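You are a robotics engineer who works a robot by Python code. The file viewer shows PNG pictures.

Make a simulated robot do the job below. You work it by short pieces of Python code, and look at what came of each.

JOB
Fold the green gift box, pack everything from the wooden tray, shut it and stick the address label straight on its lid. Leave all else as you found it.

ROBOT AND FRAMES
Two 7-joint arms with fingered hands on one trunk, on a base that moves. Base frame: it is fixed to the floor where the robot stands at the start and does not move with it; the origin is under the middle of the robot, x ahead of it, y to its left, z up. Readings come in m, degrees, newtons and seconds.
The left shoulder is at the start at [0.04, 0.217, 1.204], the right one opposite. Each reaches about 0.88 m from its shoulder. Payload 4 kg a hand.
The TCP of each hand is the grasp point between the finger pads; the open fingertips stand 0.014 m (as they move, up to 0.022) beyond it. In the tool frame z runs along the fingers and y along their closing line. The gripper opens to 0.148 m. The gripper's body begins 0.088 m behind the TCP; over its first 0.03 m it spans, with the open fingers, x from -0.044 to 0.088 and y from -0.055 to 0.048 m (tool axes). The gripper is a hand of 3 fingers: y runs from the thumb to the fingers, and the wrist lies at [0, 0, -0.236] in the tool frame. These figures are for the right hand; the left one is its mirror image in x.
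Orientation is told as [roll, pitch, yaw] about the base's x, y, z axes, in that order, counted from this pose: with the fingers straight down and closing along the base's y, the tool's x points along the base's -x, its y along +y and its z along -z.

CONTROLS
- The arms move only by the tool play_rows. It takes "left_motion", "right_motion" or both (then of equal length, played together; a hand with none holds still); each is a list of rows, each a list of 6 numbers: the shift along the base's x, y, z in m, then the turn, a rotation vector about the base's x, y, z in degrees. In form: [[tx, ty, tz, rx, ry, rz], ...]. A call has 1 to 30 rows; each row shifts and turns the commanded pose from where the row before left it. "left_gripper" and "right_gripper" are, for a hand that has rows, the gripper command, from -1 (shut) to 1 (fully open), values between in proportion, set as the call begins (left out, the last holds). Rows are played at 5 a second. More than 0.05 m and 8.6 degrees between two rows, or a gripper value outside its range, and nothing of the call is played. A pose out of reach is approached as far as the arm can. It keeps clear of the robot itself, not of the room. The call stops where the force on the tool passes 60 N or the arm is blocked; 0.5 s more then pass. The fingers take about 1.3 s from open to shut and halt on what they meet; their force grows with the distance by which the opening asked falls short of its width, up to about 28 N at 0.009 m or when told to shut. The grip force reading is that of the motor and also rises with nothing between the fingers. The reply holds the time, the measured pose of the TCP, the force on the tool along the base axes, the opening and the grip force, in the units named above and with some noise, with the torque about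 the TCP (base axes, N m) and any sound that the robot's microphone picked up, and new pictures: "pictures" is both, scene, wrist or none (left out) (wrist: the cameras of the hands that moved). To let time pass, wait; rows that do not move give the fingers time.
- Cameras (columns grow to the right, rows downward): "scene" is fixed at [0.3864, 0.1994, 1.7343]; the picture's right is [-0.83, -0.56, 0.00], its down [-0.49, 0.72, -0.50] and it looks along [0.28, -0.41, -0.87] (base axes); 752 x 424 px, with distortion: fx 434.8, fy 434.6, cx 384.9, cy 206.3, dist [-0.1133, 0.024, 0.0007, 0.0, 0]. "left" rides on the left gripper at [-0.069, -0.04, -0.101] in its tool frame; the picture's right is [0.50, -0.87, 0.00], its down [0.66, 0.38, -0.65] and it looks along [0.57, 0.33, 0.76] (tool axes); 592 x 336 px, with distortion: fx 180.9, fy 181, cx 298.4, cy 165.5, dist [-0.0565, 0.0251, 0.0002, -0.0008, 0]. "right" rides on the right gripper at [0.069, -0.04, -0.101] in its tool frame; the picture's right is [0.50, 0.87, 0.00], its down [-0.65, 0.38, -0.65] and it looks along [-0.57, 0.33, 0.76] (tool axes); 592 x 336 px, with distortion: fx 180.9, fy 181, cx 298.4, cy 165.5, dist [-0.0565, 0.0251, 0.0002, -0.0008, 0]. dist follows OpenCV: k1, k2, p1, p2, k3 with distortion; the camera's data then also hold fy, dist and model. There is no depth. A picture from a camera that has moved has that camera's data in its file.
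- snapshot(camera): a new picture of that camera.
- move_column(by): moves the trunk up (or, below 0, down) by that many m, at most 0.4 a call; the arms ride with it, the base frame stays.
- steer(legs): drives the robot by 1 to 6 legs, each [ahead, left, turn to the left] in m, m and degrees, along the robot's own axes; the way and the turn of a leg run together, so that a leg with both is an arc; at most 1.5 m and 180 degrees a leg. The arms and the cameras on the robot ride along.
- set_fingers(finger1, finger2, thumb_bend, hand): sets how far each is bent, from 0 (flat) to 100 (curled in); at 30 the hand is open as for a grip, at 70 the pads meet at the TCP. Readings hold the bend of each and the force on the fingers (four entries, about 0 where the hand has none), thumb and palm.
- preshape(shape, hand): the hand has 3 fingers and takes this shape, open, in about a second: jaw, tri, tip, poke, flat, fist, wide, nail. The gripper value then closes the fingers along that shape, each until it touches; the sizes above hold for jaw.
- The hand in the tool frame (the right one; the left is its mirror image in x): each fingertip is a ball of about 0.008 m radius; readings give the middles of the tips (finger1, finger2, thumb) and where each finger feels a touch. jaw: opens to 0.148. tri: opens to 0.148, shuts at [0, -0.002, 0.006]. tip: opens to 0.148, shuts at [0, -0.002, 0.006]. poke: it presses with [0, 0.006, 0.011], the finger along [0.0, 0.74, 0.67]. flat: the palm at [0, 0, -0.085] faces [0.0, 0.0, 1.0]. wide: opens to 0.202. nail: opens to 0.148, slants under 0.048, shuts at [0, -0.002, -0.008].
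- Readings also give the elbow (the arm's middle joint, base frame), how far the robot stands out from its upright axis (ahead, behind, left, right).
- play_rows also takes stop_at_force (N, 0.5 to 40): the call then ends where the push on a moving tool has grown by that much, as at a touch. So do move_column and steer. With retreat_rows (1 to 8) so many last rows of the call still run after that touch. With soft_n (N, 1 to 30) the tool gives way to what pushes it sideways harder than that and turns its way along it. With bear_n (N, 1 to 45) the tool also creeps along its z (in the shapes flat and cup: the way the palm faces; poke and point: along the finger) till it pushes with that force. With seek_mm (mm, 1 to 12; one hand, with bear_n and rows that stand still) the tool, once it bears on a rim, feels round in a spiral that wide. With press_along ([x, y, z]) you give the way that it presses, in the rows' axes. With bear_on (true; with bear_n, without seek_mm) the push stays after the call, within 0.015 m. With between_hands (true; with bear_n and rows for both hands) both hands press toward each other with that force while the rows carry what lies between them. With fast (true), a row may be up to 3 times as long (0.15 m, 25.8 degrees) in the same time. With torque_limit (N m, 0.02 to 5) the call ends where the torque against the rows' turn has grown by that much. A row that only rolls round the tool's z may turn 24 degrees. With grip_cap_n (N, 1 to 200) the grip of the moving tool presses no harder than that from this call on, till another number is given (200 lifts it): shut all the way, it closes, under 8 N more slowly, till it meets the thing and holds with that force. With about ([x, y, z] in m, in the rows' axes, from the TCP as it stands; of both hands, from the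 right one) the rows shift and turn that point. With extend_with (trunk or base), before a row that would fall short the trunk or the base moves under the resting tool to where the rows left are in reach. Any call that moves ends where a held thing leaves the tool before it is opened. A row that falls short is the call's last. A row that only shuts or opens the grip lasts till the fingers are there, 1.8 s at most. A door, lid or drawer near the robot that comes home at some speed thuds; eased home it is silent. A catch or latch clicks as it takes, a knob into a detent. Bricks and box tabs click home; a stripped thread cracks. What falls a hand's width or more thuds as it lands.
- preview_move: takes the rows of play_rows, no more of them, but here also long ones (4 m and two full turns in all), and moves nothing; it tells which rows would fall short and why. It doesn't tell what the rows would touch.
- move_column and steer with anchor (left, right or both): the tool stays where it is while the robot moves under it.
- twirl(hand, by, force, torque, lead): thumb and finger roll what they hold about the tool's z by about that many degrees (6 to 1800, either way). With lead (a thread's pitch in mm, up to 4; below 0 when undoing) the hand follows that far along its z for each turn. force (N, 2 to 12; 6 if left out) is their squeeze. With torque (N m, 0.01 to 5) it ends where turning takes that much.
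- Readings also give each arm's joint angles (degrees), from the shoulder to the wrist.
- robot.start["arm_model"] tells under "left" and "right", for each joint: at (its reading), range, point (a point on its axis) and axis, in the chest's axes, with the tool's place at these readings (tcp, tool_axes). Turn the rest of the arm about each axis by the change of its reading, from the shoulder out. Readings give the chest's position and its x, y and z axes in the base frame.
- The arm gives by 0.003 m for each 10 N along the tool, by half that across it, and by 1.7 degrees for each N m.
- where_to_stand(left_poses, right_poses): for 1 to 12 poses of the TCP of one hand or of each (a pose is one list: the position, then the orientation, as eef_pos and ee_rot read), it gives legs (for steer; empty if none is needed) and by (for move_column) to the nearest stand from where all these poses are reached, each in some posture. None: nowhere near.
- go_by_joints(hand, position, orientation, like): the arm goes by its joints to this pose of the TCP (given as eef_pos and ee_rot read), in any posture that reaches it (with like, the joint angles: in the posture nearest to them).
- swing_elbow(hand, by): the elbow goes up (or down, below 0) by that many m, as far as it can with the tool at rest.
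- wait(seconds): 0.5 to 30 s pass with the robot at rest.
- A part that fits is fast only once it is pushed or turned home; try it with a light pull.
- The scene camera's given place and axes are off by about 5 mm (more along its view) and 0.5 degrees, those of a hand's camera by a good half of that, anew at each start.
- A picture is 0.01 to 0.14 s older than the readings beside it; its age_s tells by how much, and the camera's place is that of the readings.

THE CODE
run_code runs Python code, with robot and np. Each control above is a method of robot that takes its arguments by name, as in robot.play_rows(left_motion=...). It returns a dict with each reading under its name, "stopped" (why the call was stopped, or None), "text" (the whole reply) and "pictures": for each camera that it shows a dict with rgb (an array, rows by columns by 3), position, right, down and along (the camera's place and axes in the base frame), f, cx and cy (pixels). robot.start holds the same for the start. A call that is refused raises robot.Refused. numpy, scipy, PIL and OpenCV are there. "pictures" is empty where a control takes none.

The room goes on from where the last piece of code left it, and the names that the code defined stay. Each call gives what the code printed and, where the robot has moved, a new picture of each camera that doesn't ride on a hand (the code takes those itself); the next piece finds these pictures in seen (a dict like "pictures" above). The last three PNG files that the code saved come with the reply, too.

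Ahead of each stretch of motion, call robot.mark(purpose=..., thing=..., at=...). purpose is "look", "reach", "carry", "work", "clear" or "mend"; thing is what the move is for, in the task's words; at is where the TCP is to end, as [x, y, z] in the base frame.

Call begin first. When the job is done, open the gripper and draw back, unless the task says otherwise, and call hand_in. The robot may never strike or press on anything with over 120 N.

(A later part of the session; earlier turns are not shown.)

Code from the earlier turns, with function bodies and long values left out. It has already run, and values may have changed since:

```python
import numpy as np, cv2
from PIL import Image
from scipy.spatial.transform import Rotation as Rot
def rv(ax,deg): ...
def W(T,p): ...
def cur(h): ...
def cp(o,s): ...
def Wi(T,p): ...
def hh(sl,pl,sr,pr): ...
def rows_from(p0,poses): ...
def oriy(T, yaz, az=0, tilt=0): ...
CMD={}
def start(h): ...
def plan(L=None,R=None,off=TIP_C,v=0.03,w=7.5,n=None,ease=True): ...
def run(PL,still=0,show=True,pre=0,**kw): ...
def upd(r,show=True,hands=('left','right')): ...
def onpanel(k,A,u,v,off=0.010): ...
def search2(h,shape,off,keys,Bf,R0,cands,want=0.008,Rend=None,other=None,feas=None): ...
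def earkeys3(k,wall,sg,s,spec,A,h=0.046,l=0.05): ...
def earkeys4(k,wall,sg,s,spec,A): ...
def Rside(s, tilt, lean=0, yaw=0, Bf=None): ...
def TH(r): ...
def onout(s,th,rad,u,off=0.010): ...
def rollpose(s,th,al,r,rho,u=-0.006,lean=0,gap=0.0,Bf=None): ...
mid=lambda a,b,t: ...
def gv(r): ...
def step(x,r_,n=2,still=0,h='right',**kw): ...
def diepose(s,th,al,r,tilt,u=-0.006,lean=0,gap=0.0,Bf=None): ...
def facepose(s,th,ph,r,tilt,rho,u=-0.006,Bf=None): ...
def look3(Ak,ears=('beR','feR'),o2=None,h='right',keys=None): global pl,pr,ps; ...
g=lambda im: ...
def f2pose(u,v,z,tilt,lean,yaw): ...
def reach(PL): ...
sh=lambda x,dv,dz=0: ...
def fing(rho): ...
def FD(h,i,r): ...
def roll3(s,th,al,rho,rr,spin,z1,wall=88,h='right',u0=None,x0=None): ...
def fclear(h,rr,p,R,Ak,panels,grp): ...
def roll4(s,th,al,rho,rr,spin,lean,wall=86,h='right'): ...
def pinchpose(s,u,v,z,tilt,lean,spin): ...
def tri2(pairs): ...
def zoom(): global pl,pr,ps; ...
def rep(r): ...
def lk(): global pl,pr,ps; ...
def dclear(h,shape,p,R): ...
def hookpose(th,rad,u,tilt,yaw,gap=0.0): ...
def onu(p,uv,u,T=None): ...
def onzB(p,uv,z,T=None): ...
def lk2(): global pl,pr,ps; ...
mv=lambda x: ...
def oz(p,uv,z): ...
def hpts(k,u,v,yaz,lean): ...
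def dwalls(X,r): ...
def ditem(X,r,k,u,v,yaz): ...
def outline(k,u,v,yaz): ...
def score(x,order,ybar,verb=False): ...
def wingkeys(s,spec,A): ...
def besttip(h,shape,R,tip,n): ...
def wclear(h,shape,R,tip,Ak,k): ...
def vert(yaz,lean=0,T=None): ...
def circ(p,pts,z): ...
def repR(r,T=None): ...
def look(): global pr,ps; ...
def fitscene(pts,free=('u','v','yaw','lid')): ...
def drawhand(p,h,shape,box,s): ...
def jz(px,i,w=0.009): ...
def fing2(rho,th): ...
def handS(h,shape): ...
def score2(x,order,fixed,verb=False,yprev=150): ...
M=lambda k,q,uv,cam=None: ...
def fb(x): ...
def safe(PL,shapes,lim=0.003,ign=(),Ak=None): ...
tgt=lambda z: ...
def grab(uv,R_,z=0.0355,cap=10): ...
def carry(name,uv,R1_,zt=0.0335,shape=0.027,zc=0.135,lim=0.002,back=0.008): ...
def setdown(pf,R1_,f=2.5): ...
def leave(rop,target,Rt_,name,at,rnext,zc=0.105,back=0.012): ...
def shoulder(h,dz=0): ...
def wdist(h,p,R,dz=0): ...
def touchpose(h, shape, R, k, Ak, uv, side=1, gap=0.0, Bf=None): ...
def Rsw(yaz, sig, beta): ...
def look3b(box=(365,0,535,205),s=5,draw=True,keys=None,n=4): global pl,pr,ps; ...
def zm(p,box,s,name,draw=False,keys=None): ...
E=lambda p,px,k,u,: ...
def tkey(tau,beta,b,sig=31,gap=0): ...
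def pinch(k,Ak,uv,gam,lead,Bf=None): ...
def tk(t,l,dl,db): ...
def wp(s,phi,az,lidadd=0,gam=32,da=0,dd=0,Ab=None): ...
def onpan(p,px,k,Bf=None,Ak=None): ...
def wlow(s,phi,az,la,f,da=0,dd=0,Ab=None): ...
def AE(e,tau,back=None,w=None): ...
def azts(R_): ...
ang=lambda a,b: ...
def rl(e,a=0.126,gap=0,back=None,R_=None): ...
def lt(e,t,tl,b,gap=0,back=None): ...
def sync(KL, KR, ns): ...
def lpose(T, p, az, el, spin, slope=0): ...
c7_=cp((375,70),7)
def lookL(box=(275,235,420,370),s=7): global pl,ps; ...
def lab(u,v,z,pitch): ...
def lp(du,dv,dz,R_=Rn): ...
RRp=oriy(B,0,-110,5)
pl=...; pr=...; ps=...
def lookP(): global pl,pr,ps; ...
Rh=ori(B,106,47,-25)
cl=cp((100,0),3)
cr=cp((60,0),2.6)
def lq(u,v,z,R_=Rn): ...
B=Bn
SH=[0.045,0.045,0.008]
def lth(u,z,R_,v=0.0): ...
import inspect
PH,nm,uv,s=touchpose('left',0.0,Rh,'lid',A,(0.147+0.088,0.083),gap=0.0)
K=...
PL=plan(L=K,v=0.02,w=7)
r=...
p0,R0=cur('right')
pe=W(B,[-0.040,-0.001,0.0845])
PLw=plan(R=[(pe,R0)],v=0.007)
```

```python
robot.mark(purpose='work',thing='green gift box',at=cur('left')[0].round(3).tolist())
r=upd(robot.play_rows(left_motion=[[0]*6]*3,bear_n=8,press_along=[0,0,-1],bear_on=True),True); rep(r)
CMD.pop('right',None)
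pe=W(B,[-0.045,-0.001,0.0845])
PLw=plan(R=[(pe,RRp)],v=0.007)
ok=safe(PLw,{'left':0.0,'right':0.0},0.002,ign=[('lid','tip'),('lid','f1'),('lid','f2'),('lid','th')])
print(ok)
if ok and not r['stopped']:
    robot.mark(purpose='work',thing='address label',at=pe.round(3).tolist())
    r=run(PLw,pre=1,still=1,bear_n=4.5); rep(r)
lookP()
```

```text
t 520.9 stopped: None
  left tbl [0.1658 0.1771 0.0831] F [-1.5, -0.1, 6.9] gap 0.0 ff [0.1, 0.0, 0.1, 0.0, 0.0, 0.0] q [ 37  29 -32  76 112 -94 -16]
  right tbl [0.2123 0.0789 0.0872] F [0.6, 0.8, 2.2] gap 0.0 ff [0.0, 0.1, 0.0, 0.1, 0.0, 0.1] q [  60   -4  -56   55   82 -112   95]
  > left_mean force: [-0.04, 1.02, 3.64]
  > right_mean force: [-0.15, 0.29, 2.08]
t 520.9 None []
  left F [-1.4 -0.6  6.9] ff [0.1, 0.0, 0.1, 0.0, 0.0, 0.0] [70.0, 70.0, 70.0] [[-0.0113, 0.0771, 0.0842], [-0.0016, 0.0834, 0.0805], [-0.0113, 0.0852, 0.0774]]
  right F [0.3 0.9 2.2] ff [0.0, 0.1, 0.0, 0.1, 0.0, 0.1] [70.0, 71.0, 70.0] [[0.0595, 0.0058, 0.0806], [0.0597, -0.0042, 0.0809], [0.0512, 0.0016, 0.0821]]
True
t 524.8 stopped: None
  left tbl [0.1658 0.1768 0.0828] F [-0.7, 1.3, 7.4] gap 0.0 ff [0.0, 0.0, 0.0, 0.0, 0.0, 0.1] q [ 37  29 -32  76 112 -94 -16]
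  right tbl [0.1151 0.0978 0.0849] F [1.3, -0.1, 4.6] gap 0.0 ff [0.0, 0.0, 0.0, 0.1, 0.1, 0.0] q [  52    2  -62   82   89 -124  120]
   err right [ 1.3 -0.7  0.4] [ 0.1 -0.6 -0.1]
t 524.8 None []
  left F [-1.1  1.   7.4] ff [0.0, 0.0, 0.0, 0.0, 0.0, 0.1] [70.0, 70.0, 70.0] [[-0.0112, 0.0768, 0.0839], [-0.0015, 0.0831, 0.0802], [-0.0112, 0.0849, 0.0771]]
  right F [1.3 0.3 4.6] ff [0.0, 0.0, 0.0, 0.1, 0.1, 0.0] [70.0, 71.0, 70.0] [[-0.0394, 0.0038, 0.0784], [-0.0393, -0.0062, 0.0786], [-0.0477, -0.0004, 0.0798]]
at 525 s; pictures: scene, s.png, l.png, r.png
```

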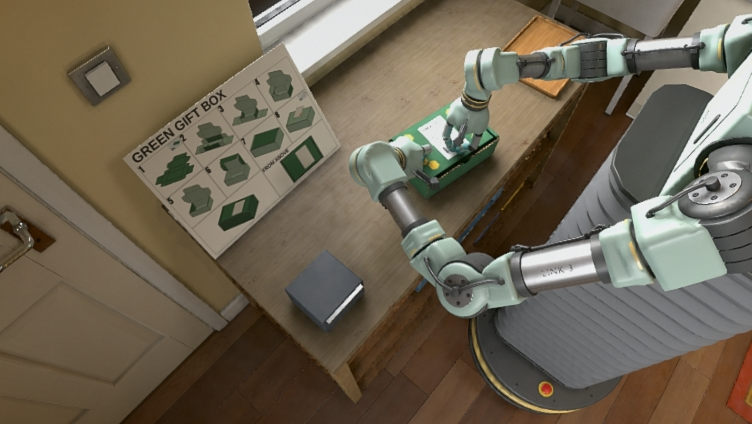

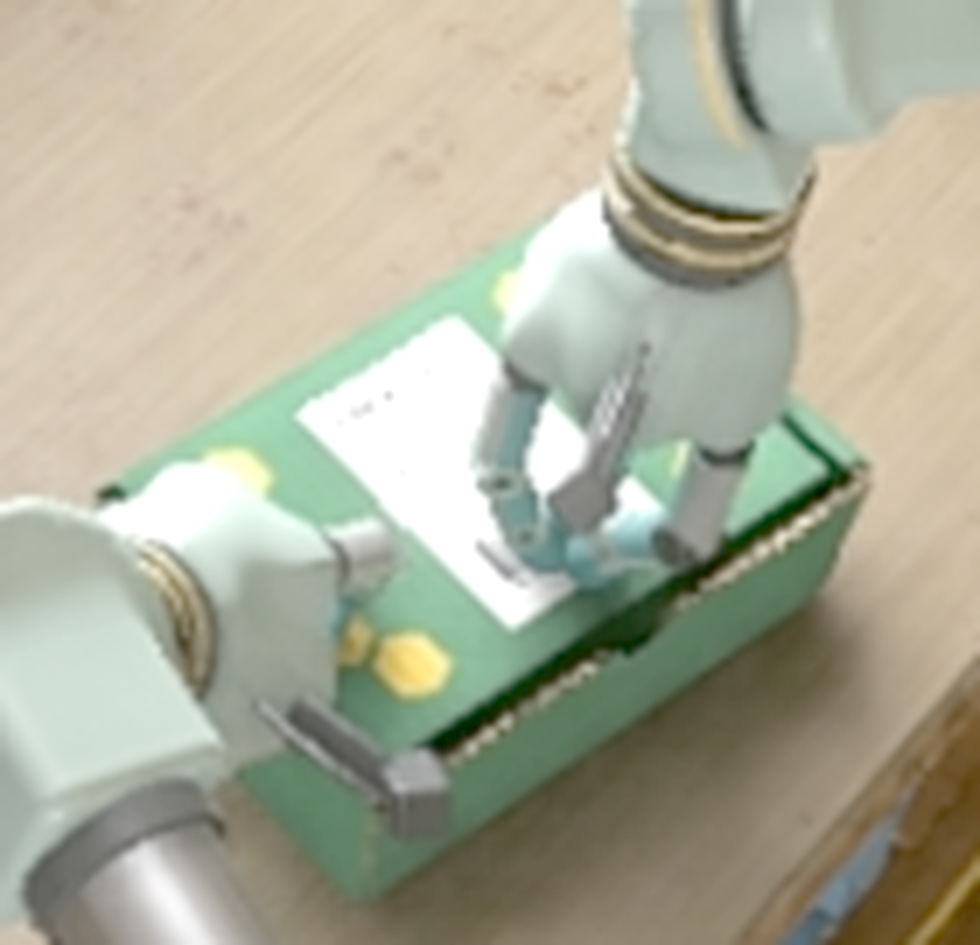

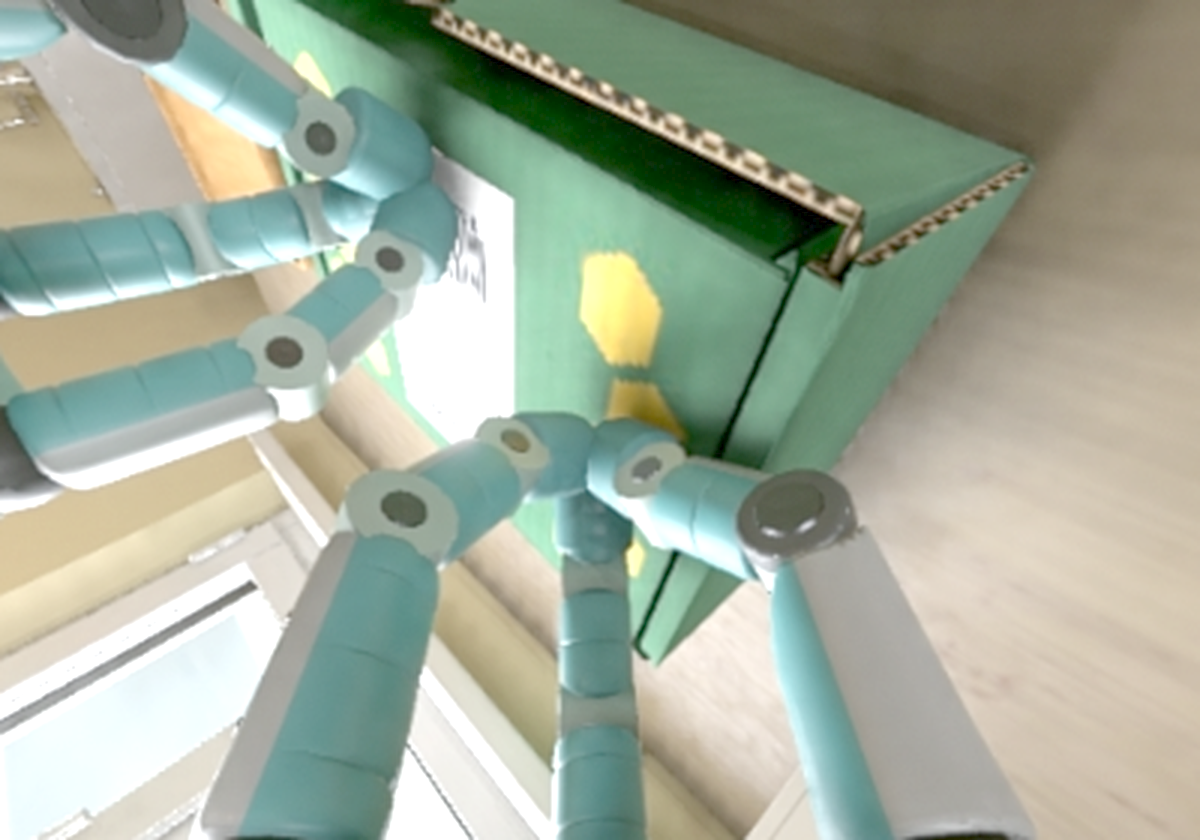

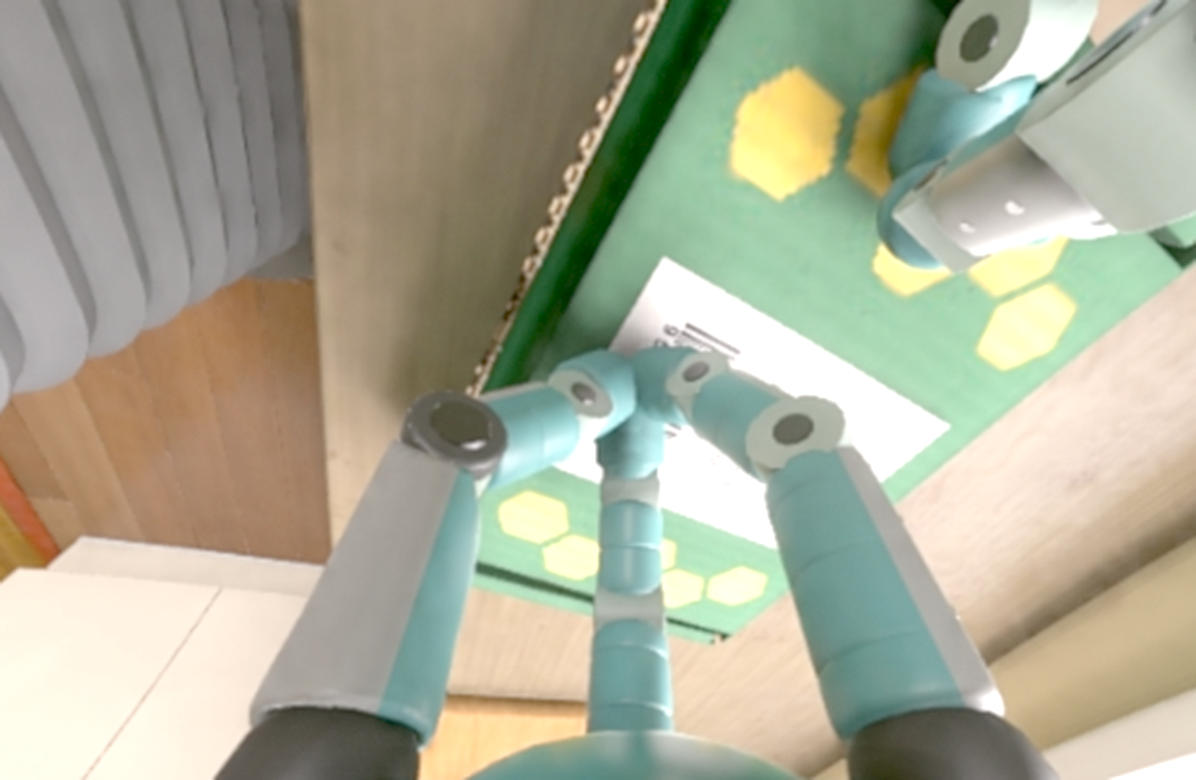

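```python
pL,RL_=cur('left')
CMD.pop('left',None)
k1=(W(B,[-0.013,0.100,0.118]),Rh); k2=(W(B,[-0.03,0.20,0.22]),Rh)
PLa=plan(L=[k1,k2],v=0.03)
print(len(PLa['left']),[Wi(B,x[0]).round(3).tolist() for x in PLa['left']])
print(safe({'left':PLa['left'][2:]},{'left':0.082,'right':0.0},0.003), safe(PLa,{'left':0.0,'right':0.0},0.003))
# label corners from the present pictures
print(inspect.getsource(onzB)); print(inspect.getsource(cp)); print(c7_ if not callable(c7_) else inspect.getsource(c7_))
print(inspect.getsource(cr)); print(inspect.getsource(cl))
```

```text
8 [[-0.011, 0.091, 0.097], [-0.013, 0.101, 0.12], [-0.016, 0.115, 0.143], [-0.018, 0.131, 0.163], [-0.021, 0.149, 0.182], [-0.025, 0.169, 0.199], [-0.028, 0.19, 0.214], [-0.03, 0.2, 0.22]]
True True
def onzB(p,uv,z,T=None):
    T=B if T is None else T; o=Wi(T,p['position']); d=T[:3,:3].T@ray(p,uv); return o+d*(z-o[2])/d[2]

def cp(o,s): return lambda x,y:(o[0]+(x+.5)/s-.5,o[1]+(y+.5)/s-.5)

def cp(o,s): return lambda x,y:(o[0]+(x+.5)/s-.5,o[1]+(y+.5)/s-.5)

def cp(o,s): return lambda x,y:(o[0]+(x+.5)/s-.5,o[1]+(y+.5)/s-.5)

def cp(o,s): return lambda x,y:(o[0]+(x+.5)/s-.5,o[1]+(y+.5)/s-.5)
at 525 s; pictures: scene
```

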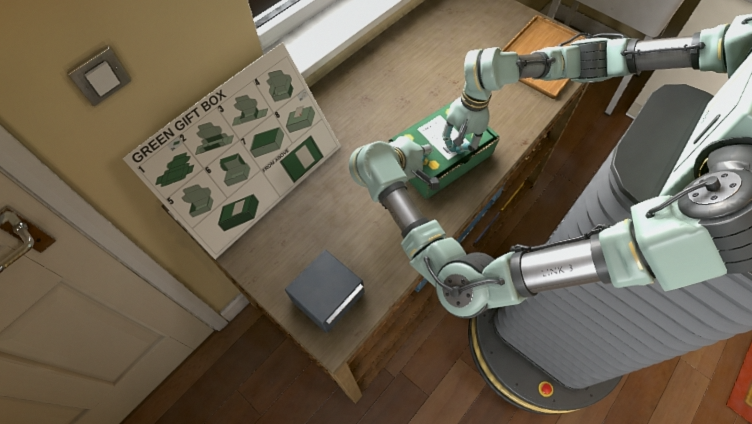

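```python
for nm,xy,z in [('near-left',(665,256),0.0705),('far-left',(950,427),0.073)]:
    print(nm,'right cam',onzB(pr,cr(*xy),z).round(4))
for nm,xy,z in [('near-left',(513,629),0.0705),('far-left',(296,413),0.073),('far-right',(457,315),0.073)]:
    print(nm,'scene',onzB(ps,c7_(*xy),z).round(4))
robot.mark(purpose='clear',thing='green gift box',at=k2[0].round(3).tolist())
rows=rows_from(start('left'),PLa['left'])
r=upd(robot.play_rows(left_motion=rows[:2]),False)
if not r['stopped']:
    r=upd(robot.play_rows(left_motion=rows[2:],left_gripper=1),True)
CMD.pop('left',None); rep(r); lookP()
```

```text
near-left right cam [-0.0521  0.0372  0.0705]
far-left right cam [0.0649 0.038  0.073 ]
near-left scene [-0.0537  0.036   0.0705]
far-left scene [0.0615 0.0363 0.073 ]
far-right scene [ 0.0614 -0.039   0.073 ]
t 527.6 stopped: None
  left tbl [0.1723 0.2915 0.2139] F [-0.2, 0.5, -1.1] gap 0.1477 ff [0.0, 0.0, 0.0, 0.0, 0.0, 0.1] q [  49   45  -33   78  134 -107   -8]
  right tbl [0.1147 0.0979 0.0849] F [0.5, -0.6, 6.7] gap 0.0 ff [0.1, 0.0, 0.0, 0.0, 0.0, 0.1] q [  52    2  -62   83   90 -124  121]
t 527.6 None []
  left F [-0.3  0.4 -1.1] ff [0.0, 0.0, 0.0, 0.0, 0.0, 0.1] [30.0, 30.0, 30.0] [[-0.0585, 0.1387, 0.2598], [0.0532, 0.2149, 0.2144], [-0.0749, 0.2344, 0.155]]
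  right F [ 0.7 -0.4  6.7] ff [0.1, 0.0, 0.0, 0.0, 0.0, 0.1] [70.0, 71.0, 70.0] [[-0.0403, 0.0045, 0.08], [-0.0397, -0.0061, 0.0786], [-0.0482, -0.0003, 0.0798]]
at 528 s; pictures: scene, s.png, l.png, r.png
```

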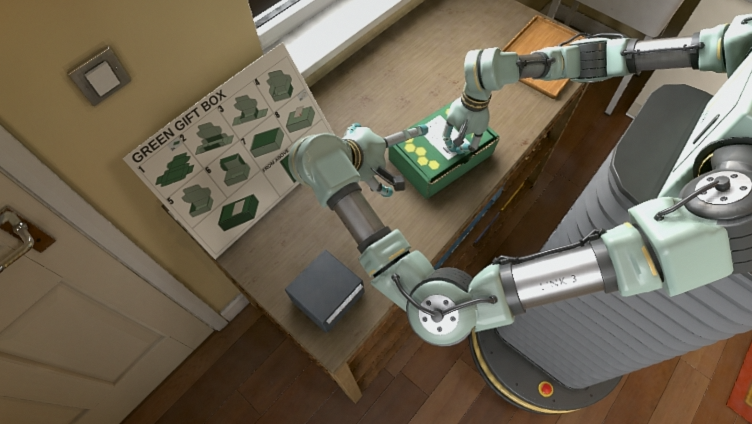

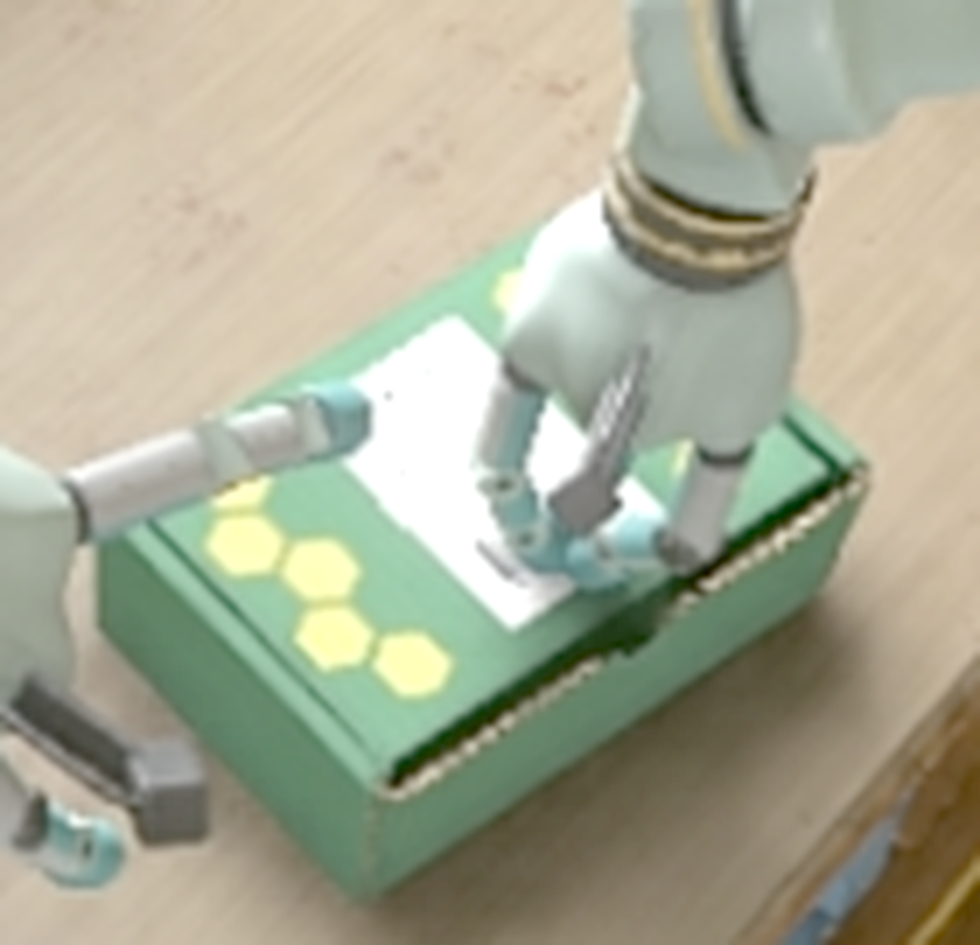

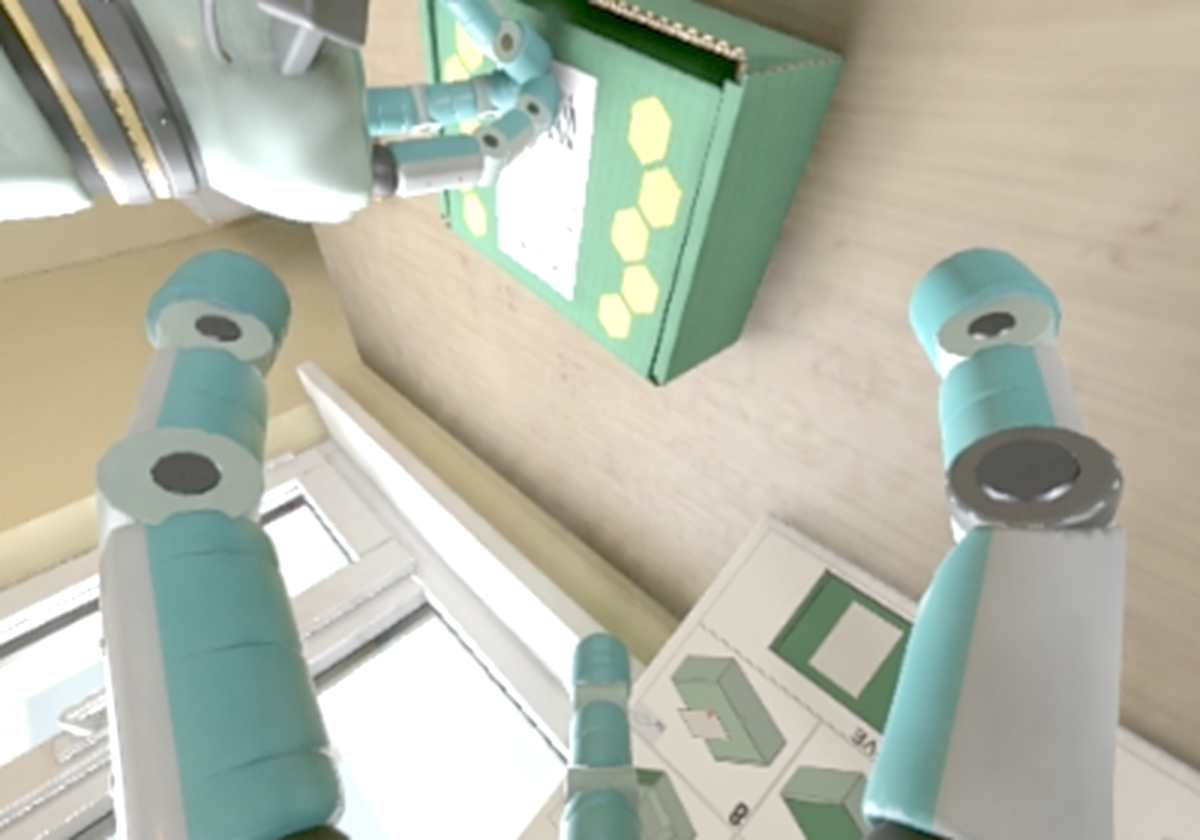

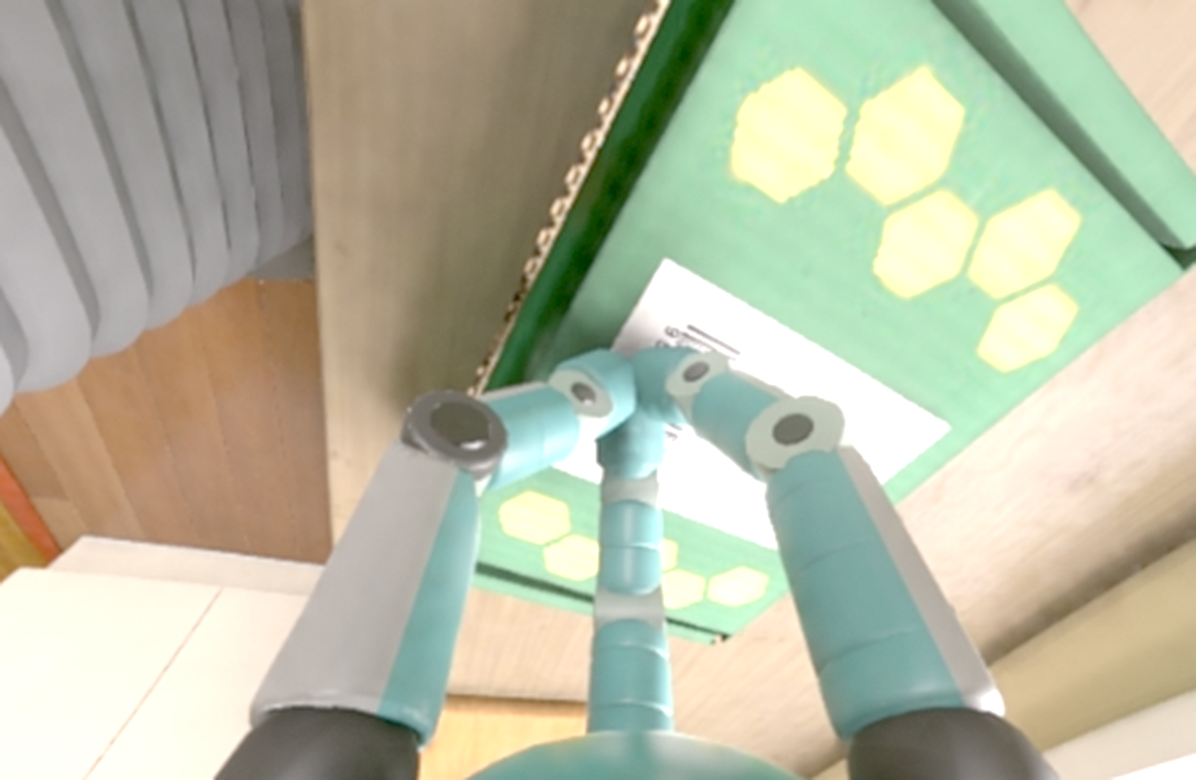

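```python
CMD.pop('right',None)
z0=Wi(B,cur('right')[0])[2]
zz=lambda u:z0+0.0002+(u+0.045)*0.022
pts=[(-0.047,0.012),(-0.044,0.021),(0.046,0.021),(0.050,0.017),(0.050,-0.020),(0.046,-0.024),(-0.047,-0.024)]
K=[(W(B,[u,v,zz(u)]),RRp) for u,v in pts]
PLw=plan(R=K,v=0.010)
ok=safe(PLw,{'left':0.082,'right':0.0},0.002,ign=[('lid','tip'),('lid','f1'),('lid','f2'),('lid','th')])
print(len(PLw['right']),ok,min(hh(0.082,cur('left'),0.0,x) for x in PLw['right']))
if ok and len(PLw['right'])<=29:
    robot.mark(purpose='work',thing='address label',at=K[-1][0].round(3).tolist())
    r=run(PLw,still=1,bear_n=5); rep(r)
lookP()
```

```text
27 True (54, 'f1tip', 'cam')
t 533.6 stopped: None
  left tbl [0.1715 0.29   0.2146] F [0.7, 0.2, -0.4] gap 0.1477 ff [0.0, 0.0, 0.1, 0.0, 0.1, 0.1] q [  49   45  -33   78  134 -107   -8]
  right tbl [0.1093 0.0745 0.0824] F [2.0, -2.5, 4.0] gap 0.0 ff [0.0, 0.1, 0.0, 0.0, 0.0, 0.0] q [  52    5  -64   87   92 -125  122]
   err right [ 2.3 -1.9 -2.7] [-0.   0.2  0. ]
t 533.6 None []
  left F [ 0.6  0.4 -0.4] ff [0.0, 0.0, 0.1, 0.0, 0.1, 0.1] [30.0, 30.0, 30.0] [[-0.0589, 0.1371, 0.2605], [0.0528, 0.2133, 0.2151], [-0.0753, 0.2328, 0.1557]]
  right F [ 2.7 -1.7  4. ] ff [0.0, 0.1, 0.0, 0.0, 0.0, 0.0] [70.0, 71.0, 70.0] [[-0.0408, -0.0196, 0.0774], [-0.0402, -0.0302, 0.0761], [-0.0486, -0.0245, 0.0773]]
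at 534 s; pictures: scene, s.png, l.png, r.png
```

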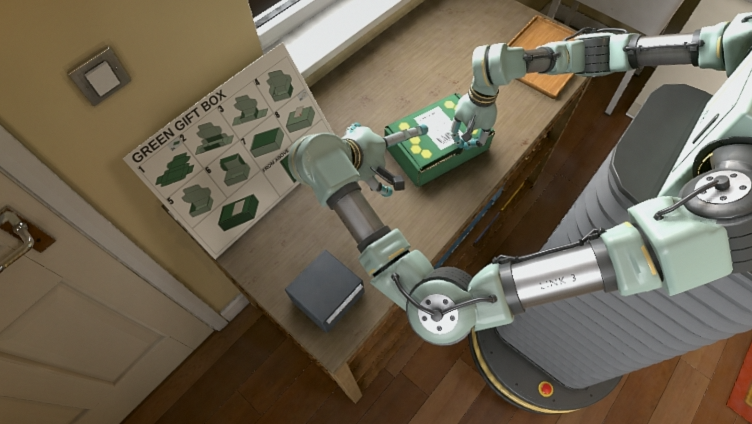

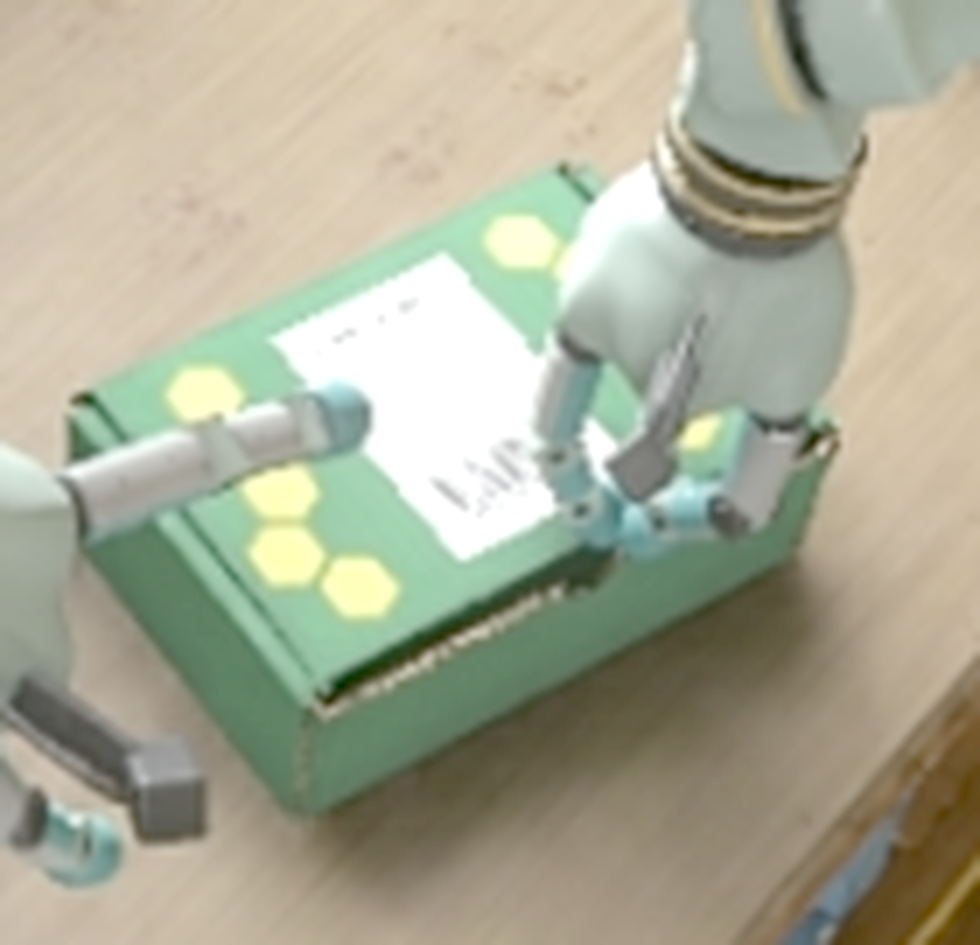

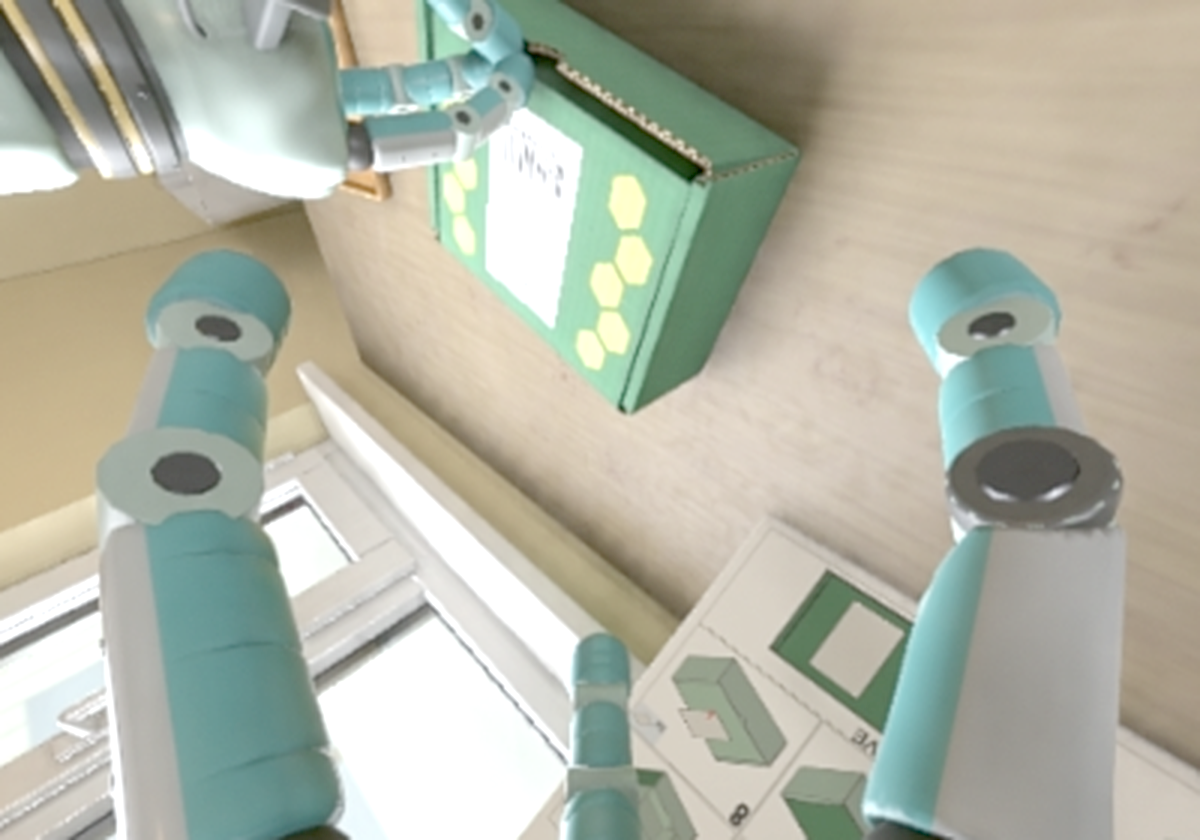

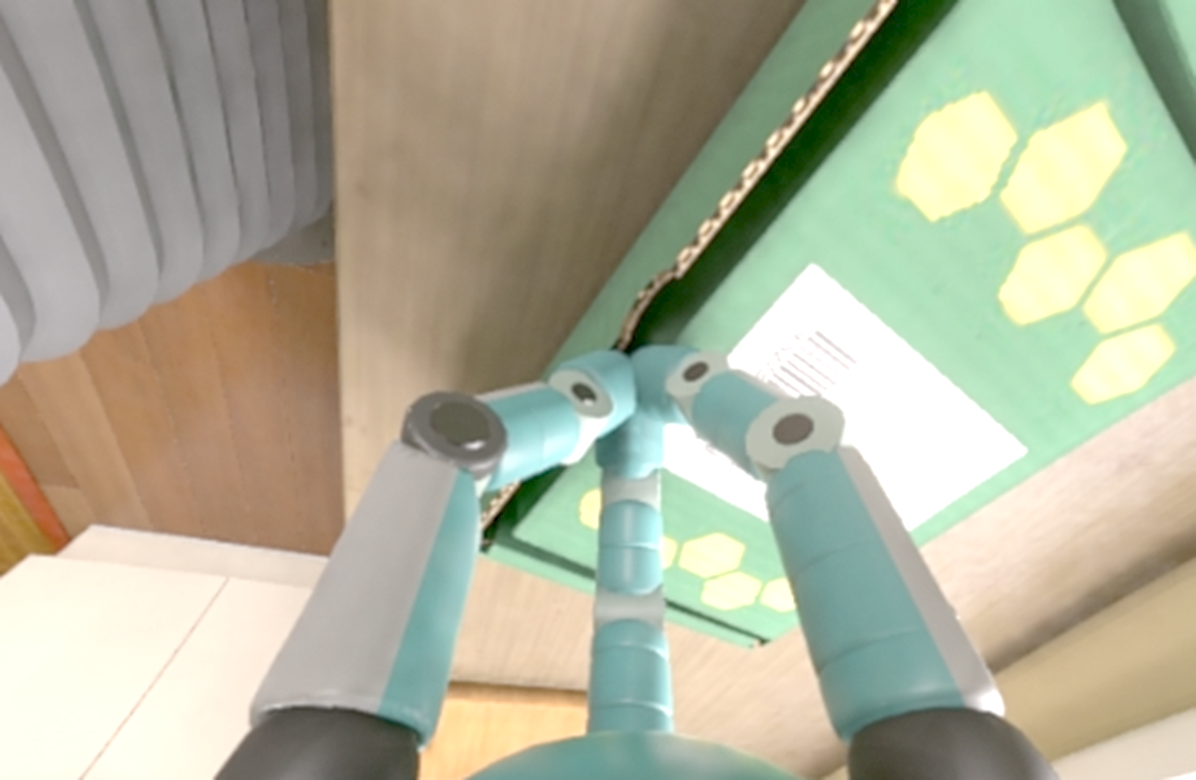

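```python
CMD.pop('right',None)
p0,R0=cur('right'); b0=Wi(B,p0)
k1=(W(B,[b0[0],b0[1],0.125]),R0); k2=(W(B,[-0.045,-0.13,0.225]),oriy(B,0,-110,15))
PLa=plan(R=[k1,k2],v=0.03)
print(len(PLa['right']),[Wi(B,x[0]).round(3).tolist() for x in PLa['right']])
ok=safe({'right':PLa['right'][2:]},{'left':0.082,'right':0.082},0.003) and reach(PLa)
print(ok)
if ok:
    robot.mark(purpose='clear',thing='address label',at=k2[0].round(3).tolist())
    rows=rows_from(start('right'),PLa['right'])
    r=upd(robot.play_rows(right_motion=rows[:2]),False)
    if not r['stopped']:
        r=upd(robot.play_rows(right_motion=rows[2:],right_gripper=1),True)
    CMD.pop('right',None); rep(r)
lookP()
```

```text
8 [[-0.044, -0.025, 0.098], [-0.044, -0.025, 0.126], [-0.044, -0.032, 0.153], [-0.045, -0.048, 0.175], [-0.045, -0.069, 0.194], [-0.045, -0.093, 0.209], [-0.045, -0.118, 0.221], [-0.045, -0.13, 0.225]]
True
t 536.5 stopped: None
  left tbl [0.1716 0.2914 0.2143] F [0.0, 0.1, 0.6] gap 0.1477 ff [0.0, 0.0, 0.0, 0.0, 0.0, 0.0] q [  49   45  -33   78  135 -107   -8]
  right tbl [ 0.0853 -0.0251  0.2228] F [0.1, 0.8, 0.1] gap 0.146 ff [0.0, 0.0, 0.0, 0.0, 0.1, 0.1] q [  62   27  -58  117  115 -128  136]
t 536.5 None []
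  left F [-0.   0.1  0.6] ff [0.0, 0.0, 0.0, 0.0, 0.0, 0.0] [30.0, 30.0, 30.0] [[-0.0591, 0.1385, 0.2602], [0.0525, 0.2147, 0.2148], [-0.0756, 0.2342, 0.1554]]
  right F [-0.2  0.8  0.1] ff [0.0, 0.0, 0.0, 0.0, 0.1, 0.1] [30.0, 30.0, 31.0] [[-0.006, -0.0581, 0.2386], [-0.0048, -0.1951, 0.2031], [-0.1282, -0.1252, 0.2102]]
at 536 s; pictures: scene, s.png, l.png, r.png
```

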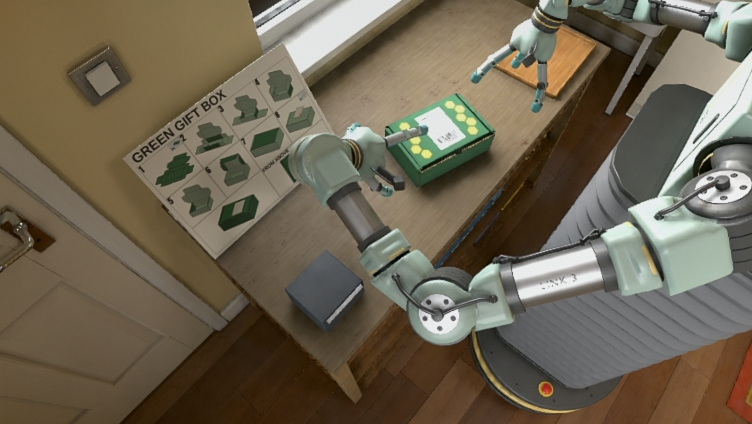

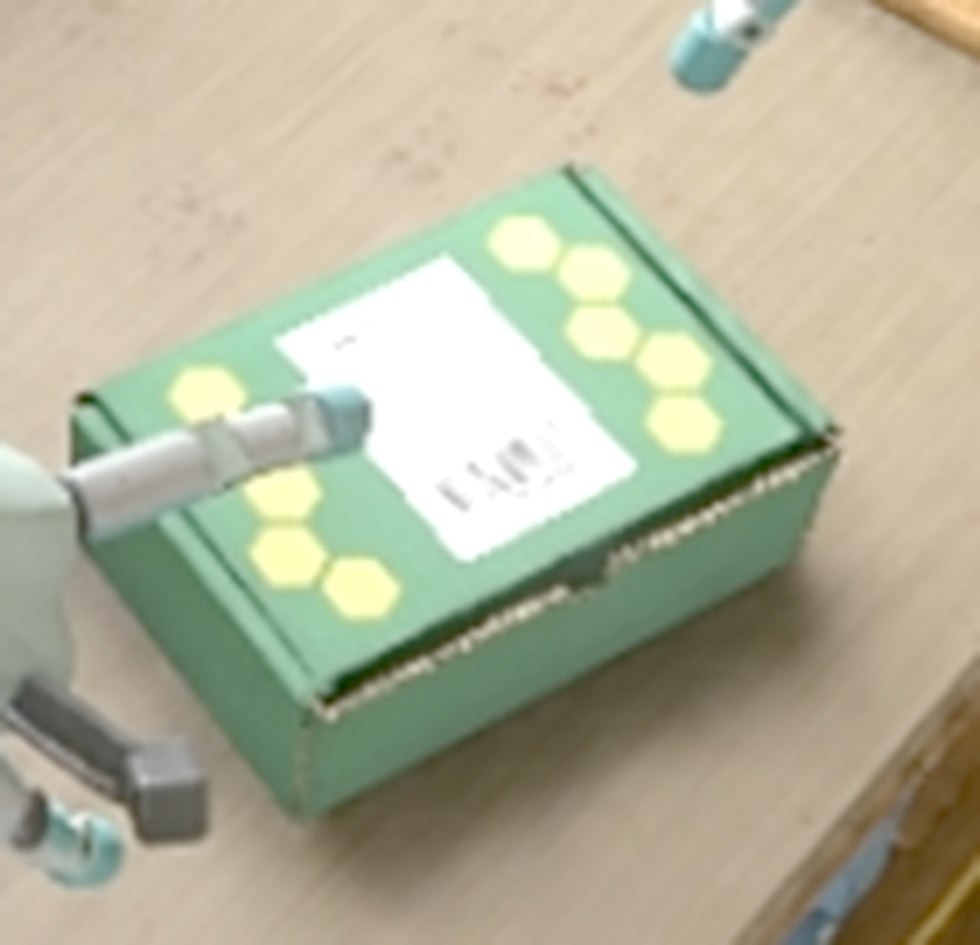

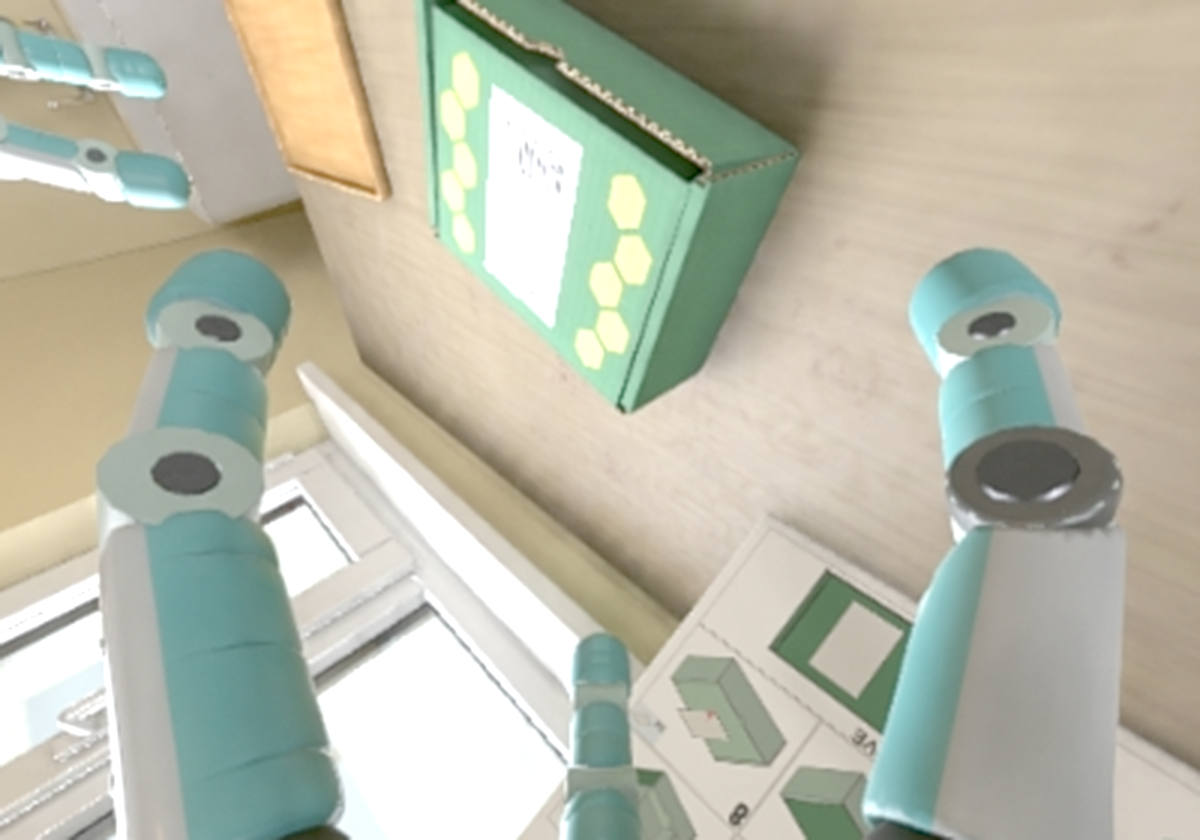

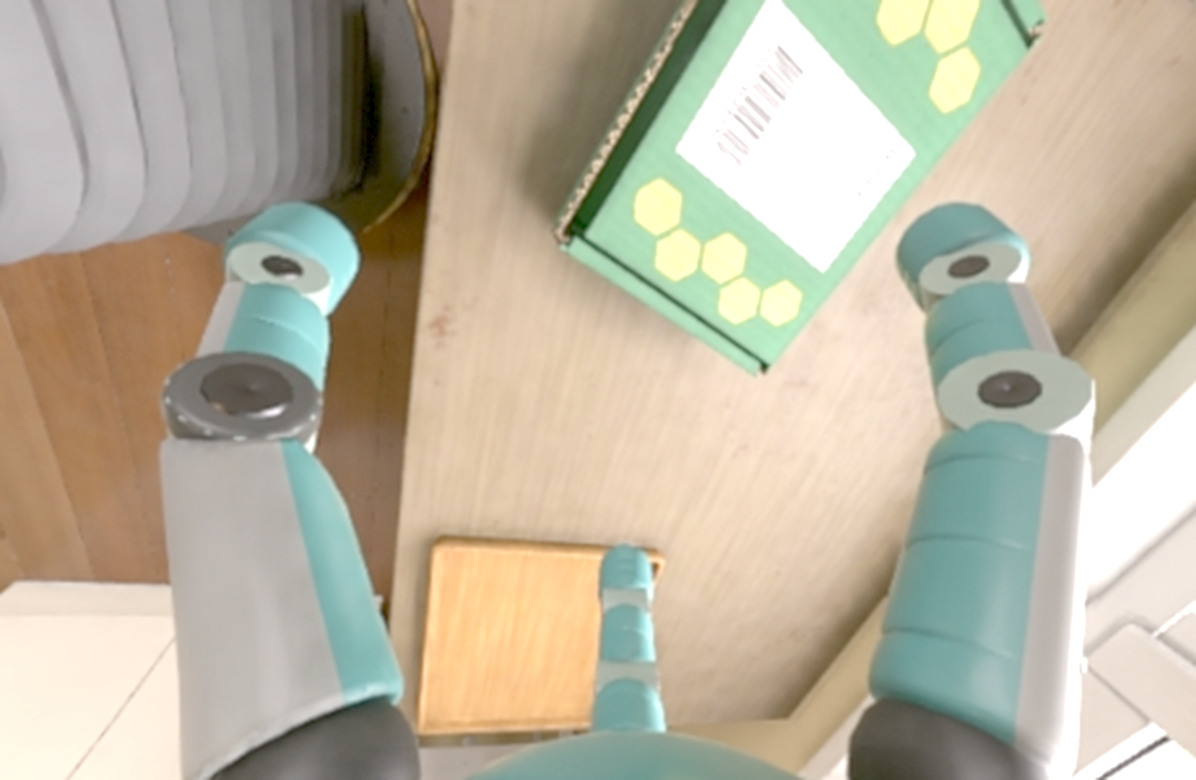

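```python
print([k for k in ps.keys()])
def projW(p,X):
    X=np.atleast_2d(X)-np.array(p['position']); c=np.c_[X@np.array(p['right']),X@np.array(p['down']),X@np.array(p['along'])]
    x=c[:,0]/c[:,2]; y=c[:,1]/c[:,2]; k1,k2,p1,p2,k3=p['dist']; r2=x*x+y*y; f=1+k1*r2+k2*r2*r2+k3*r2**3
    xd=x*f+2*p1*x*y+p2*(r2+2*x*x); yd=y*f+p1*(r2+2*y*y)+2*p2*x*y
    return np.c_[p['f']*xd+p['cx'],p.get('fy',p['f'])*yd+p['cy']]
import cv2
def rect(p,T,z=0.0715,half=(0.11,0.135),res=0.0004):
    us=np.arange(half[0],-half[0],-res); vs=np.arange(half[1],-half[1],-res)
    U,V=np.meshgrid(us,vs,indexing='ij'); X=np.c_[U.ravel(),V.ravel(),z+0.022*U.ravel()]
    uv=projW(p,X@T[:3,:3].T+T[:3,3]).reshape(*U.shape,2).astype(np.float32)
    return cv2.remap(np.asarray(p['rgb']).astype(np.uint8),uv[...,0],uv[...,1],cv2.INTER_CUBIC)
c={'nl':(463,563),'nr':(637,466),'fr':(447,253),'fl':(274,342)}
P={k:onzB(ps,c7_(*v),0.0705 if k[0]=='n' else 0.073) for k,v in c.items()}
for k in P: print(k,P[k].round(4))
d=(P['fl']+P['fr']-P['nl']-P['nr'])/2; a=np.degrees(np.arctan2(d[1],d[0])); print(a,np.linalg.norm(d))
cen=sum(P.values())/4
B2=B.copy(); B2[:3,:3]=B[:3,:3]@rv([0,0,1],a); B2[:3,3]=W(B,[cen[0],cen[1],0])-B2[:3,:3]@np.array([0.005,-0.001,0])
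im=np.hstack([rect(p,B2) for p in (ps,pr,pl)])
Image.fromarray(im).save('rect.png')
s0=np.asarray(robot.start['pictures']['scene']['rgb']).astype(np.uint8)
Image.fromarray(np.vstack([s0,np.asarray(ps['rgb']).astype(np.uint8)])).resize((1128,1272),Image.LANCZOS).save('cmp.png')
```

```text
['position', 'right', 'down', 'along', 'f', 'cx', 'cy', 'fy', 'dist', 'model', 'age_s', 'rgb', 'name']
nl [-0.0226  0.0313  0.0705]
nr [-0.0277 -0.0454  0.0705]
fr [ 0.0861 -0.0558  0.073 ]
fl [0.0915 0.0217 0.073 ]
-4.999380217133201 0.11442592679206462
at 536 s; pictures: cmp.png
```

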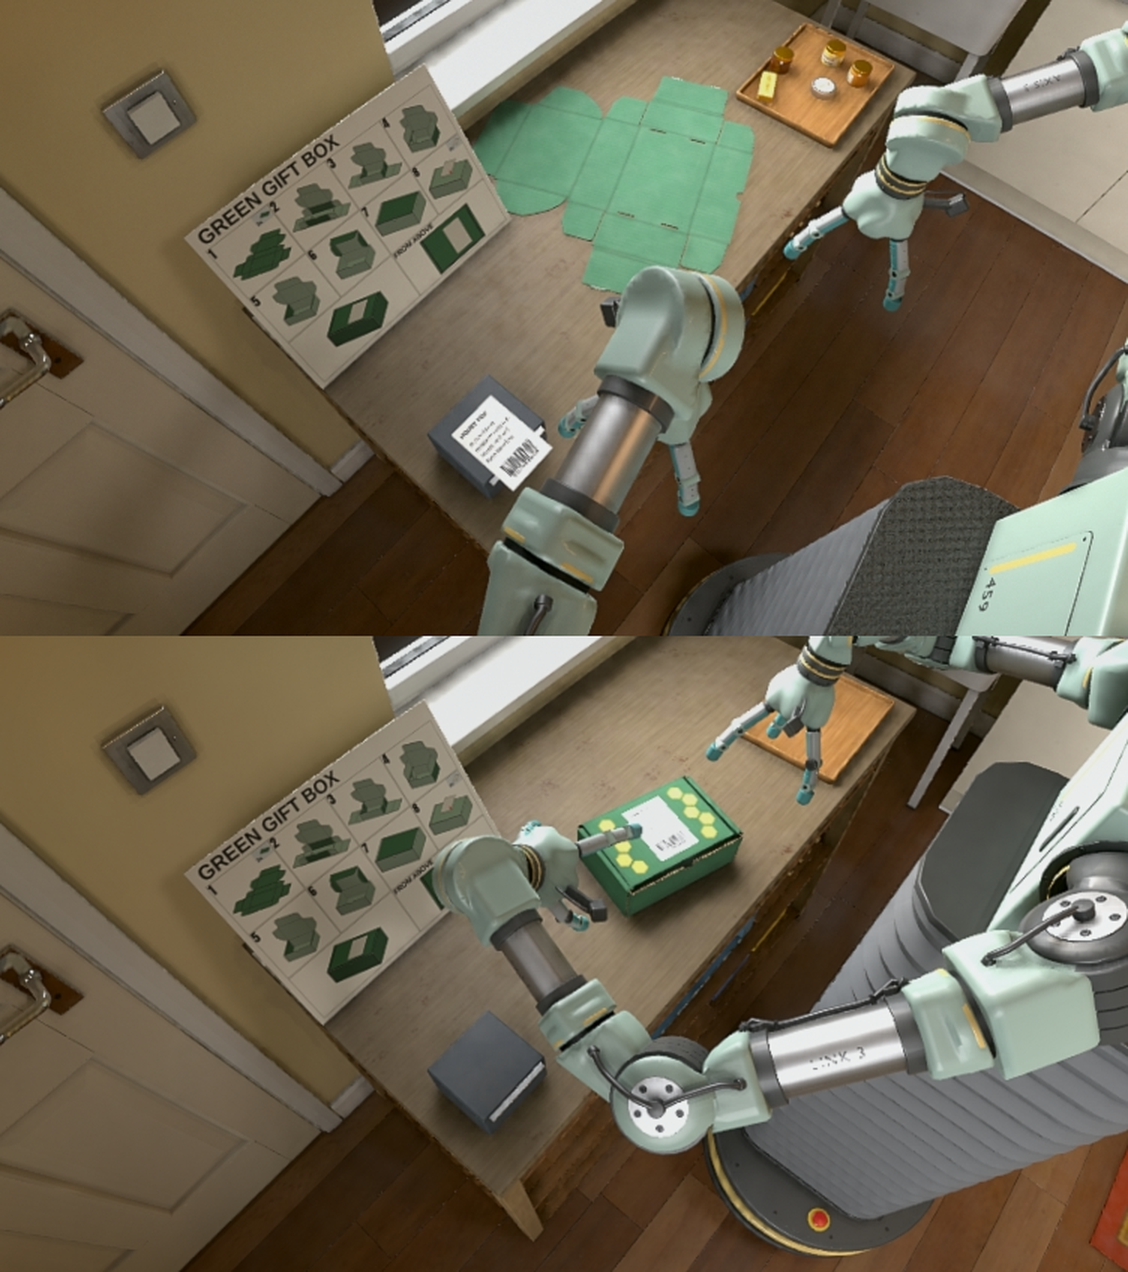

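```python
import os
print(os.path.exists('rect.png'), im.shape, im.dtype, im.max())
im2=np.hstack([rect(p,B2,res=0.0005) for p in (ps,pr,pl)])
Image.fromarray(im2).save('rect2.png')
s0=robot.start['pictures']['scene']
Image.fromarray(np.asarray(s0['rgb']).astype(np.uint8)).crop((190,70,350,260)).resize((960,1140),Image.LANCZOS).save('card.png')
```

```text
True (550, 2025, 3) uint8 255
at 536 s; pictures: rect2.png, card.png
```

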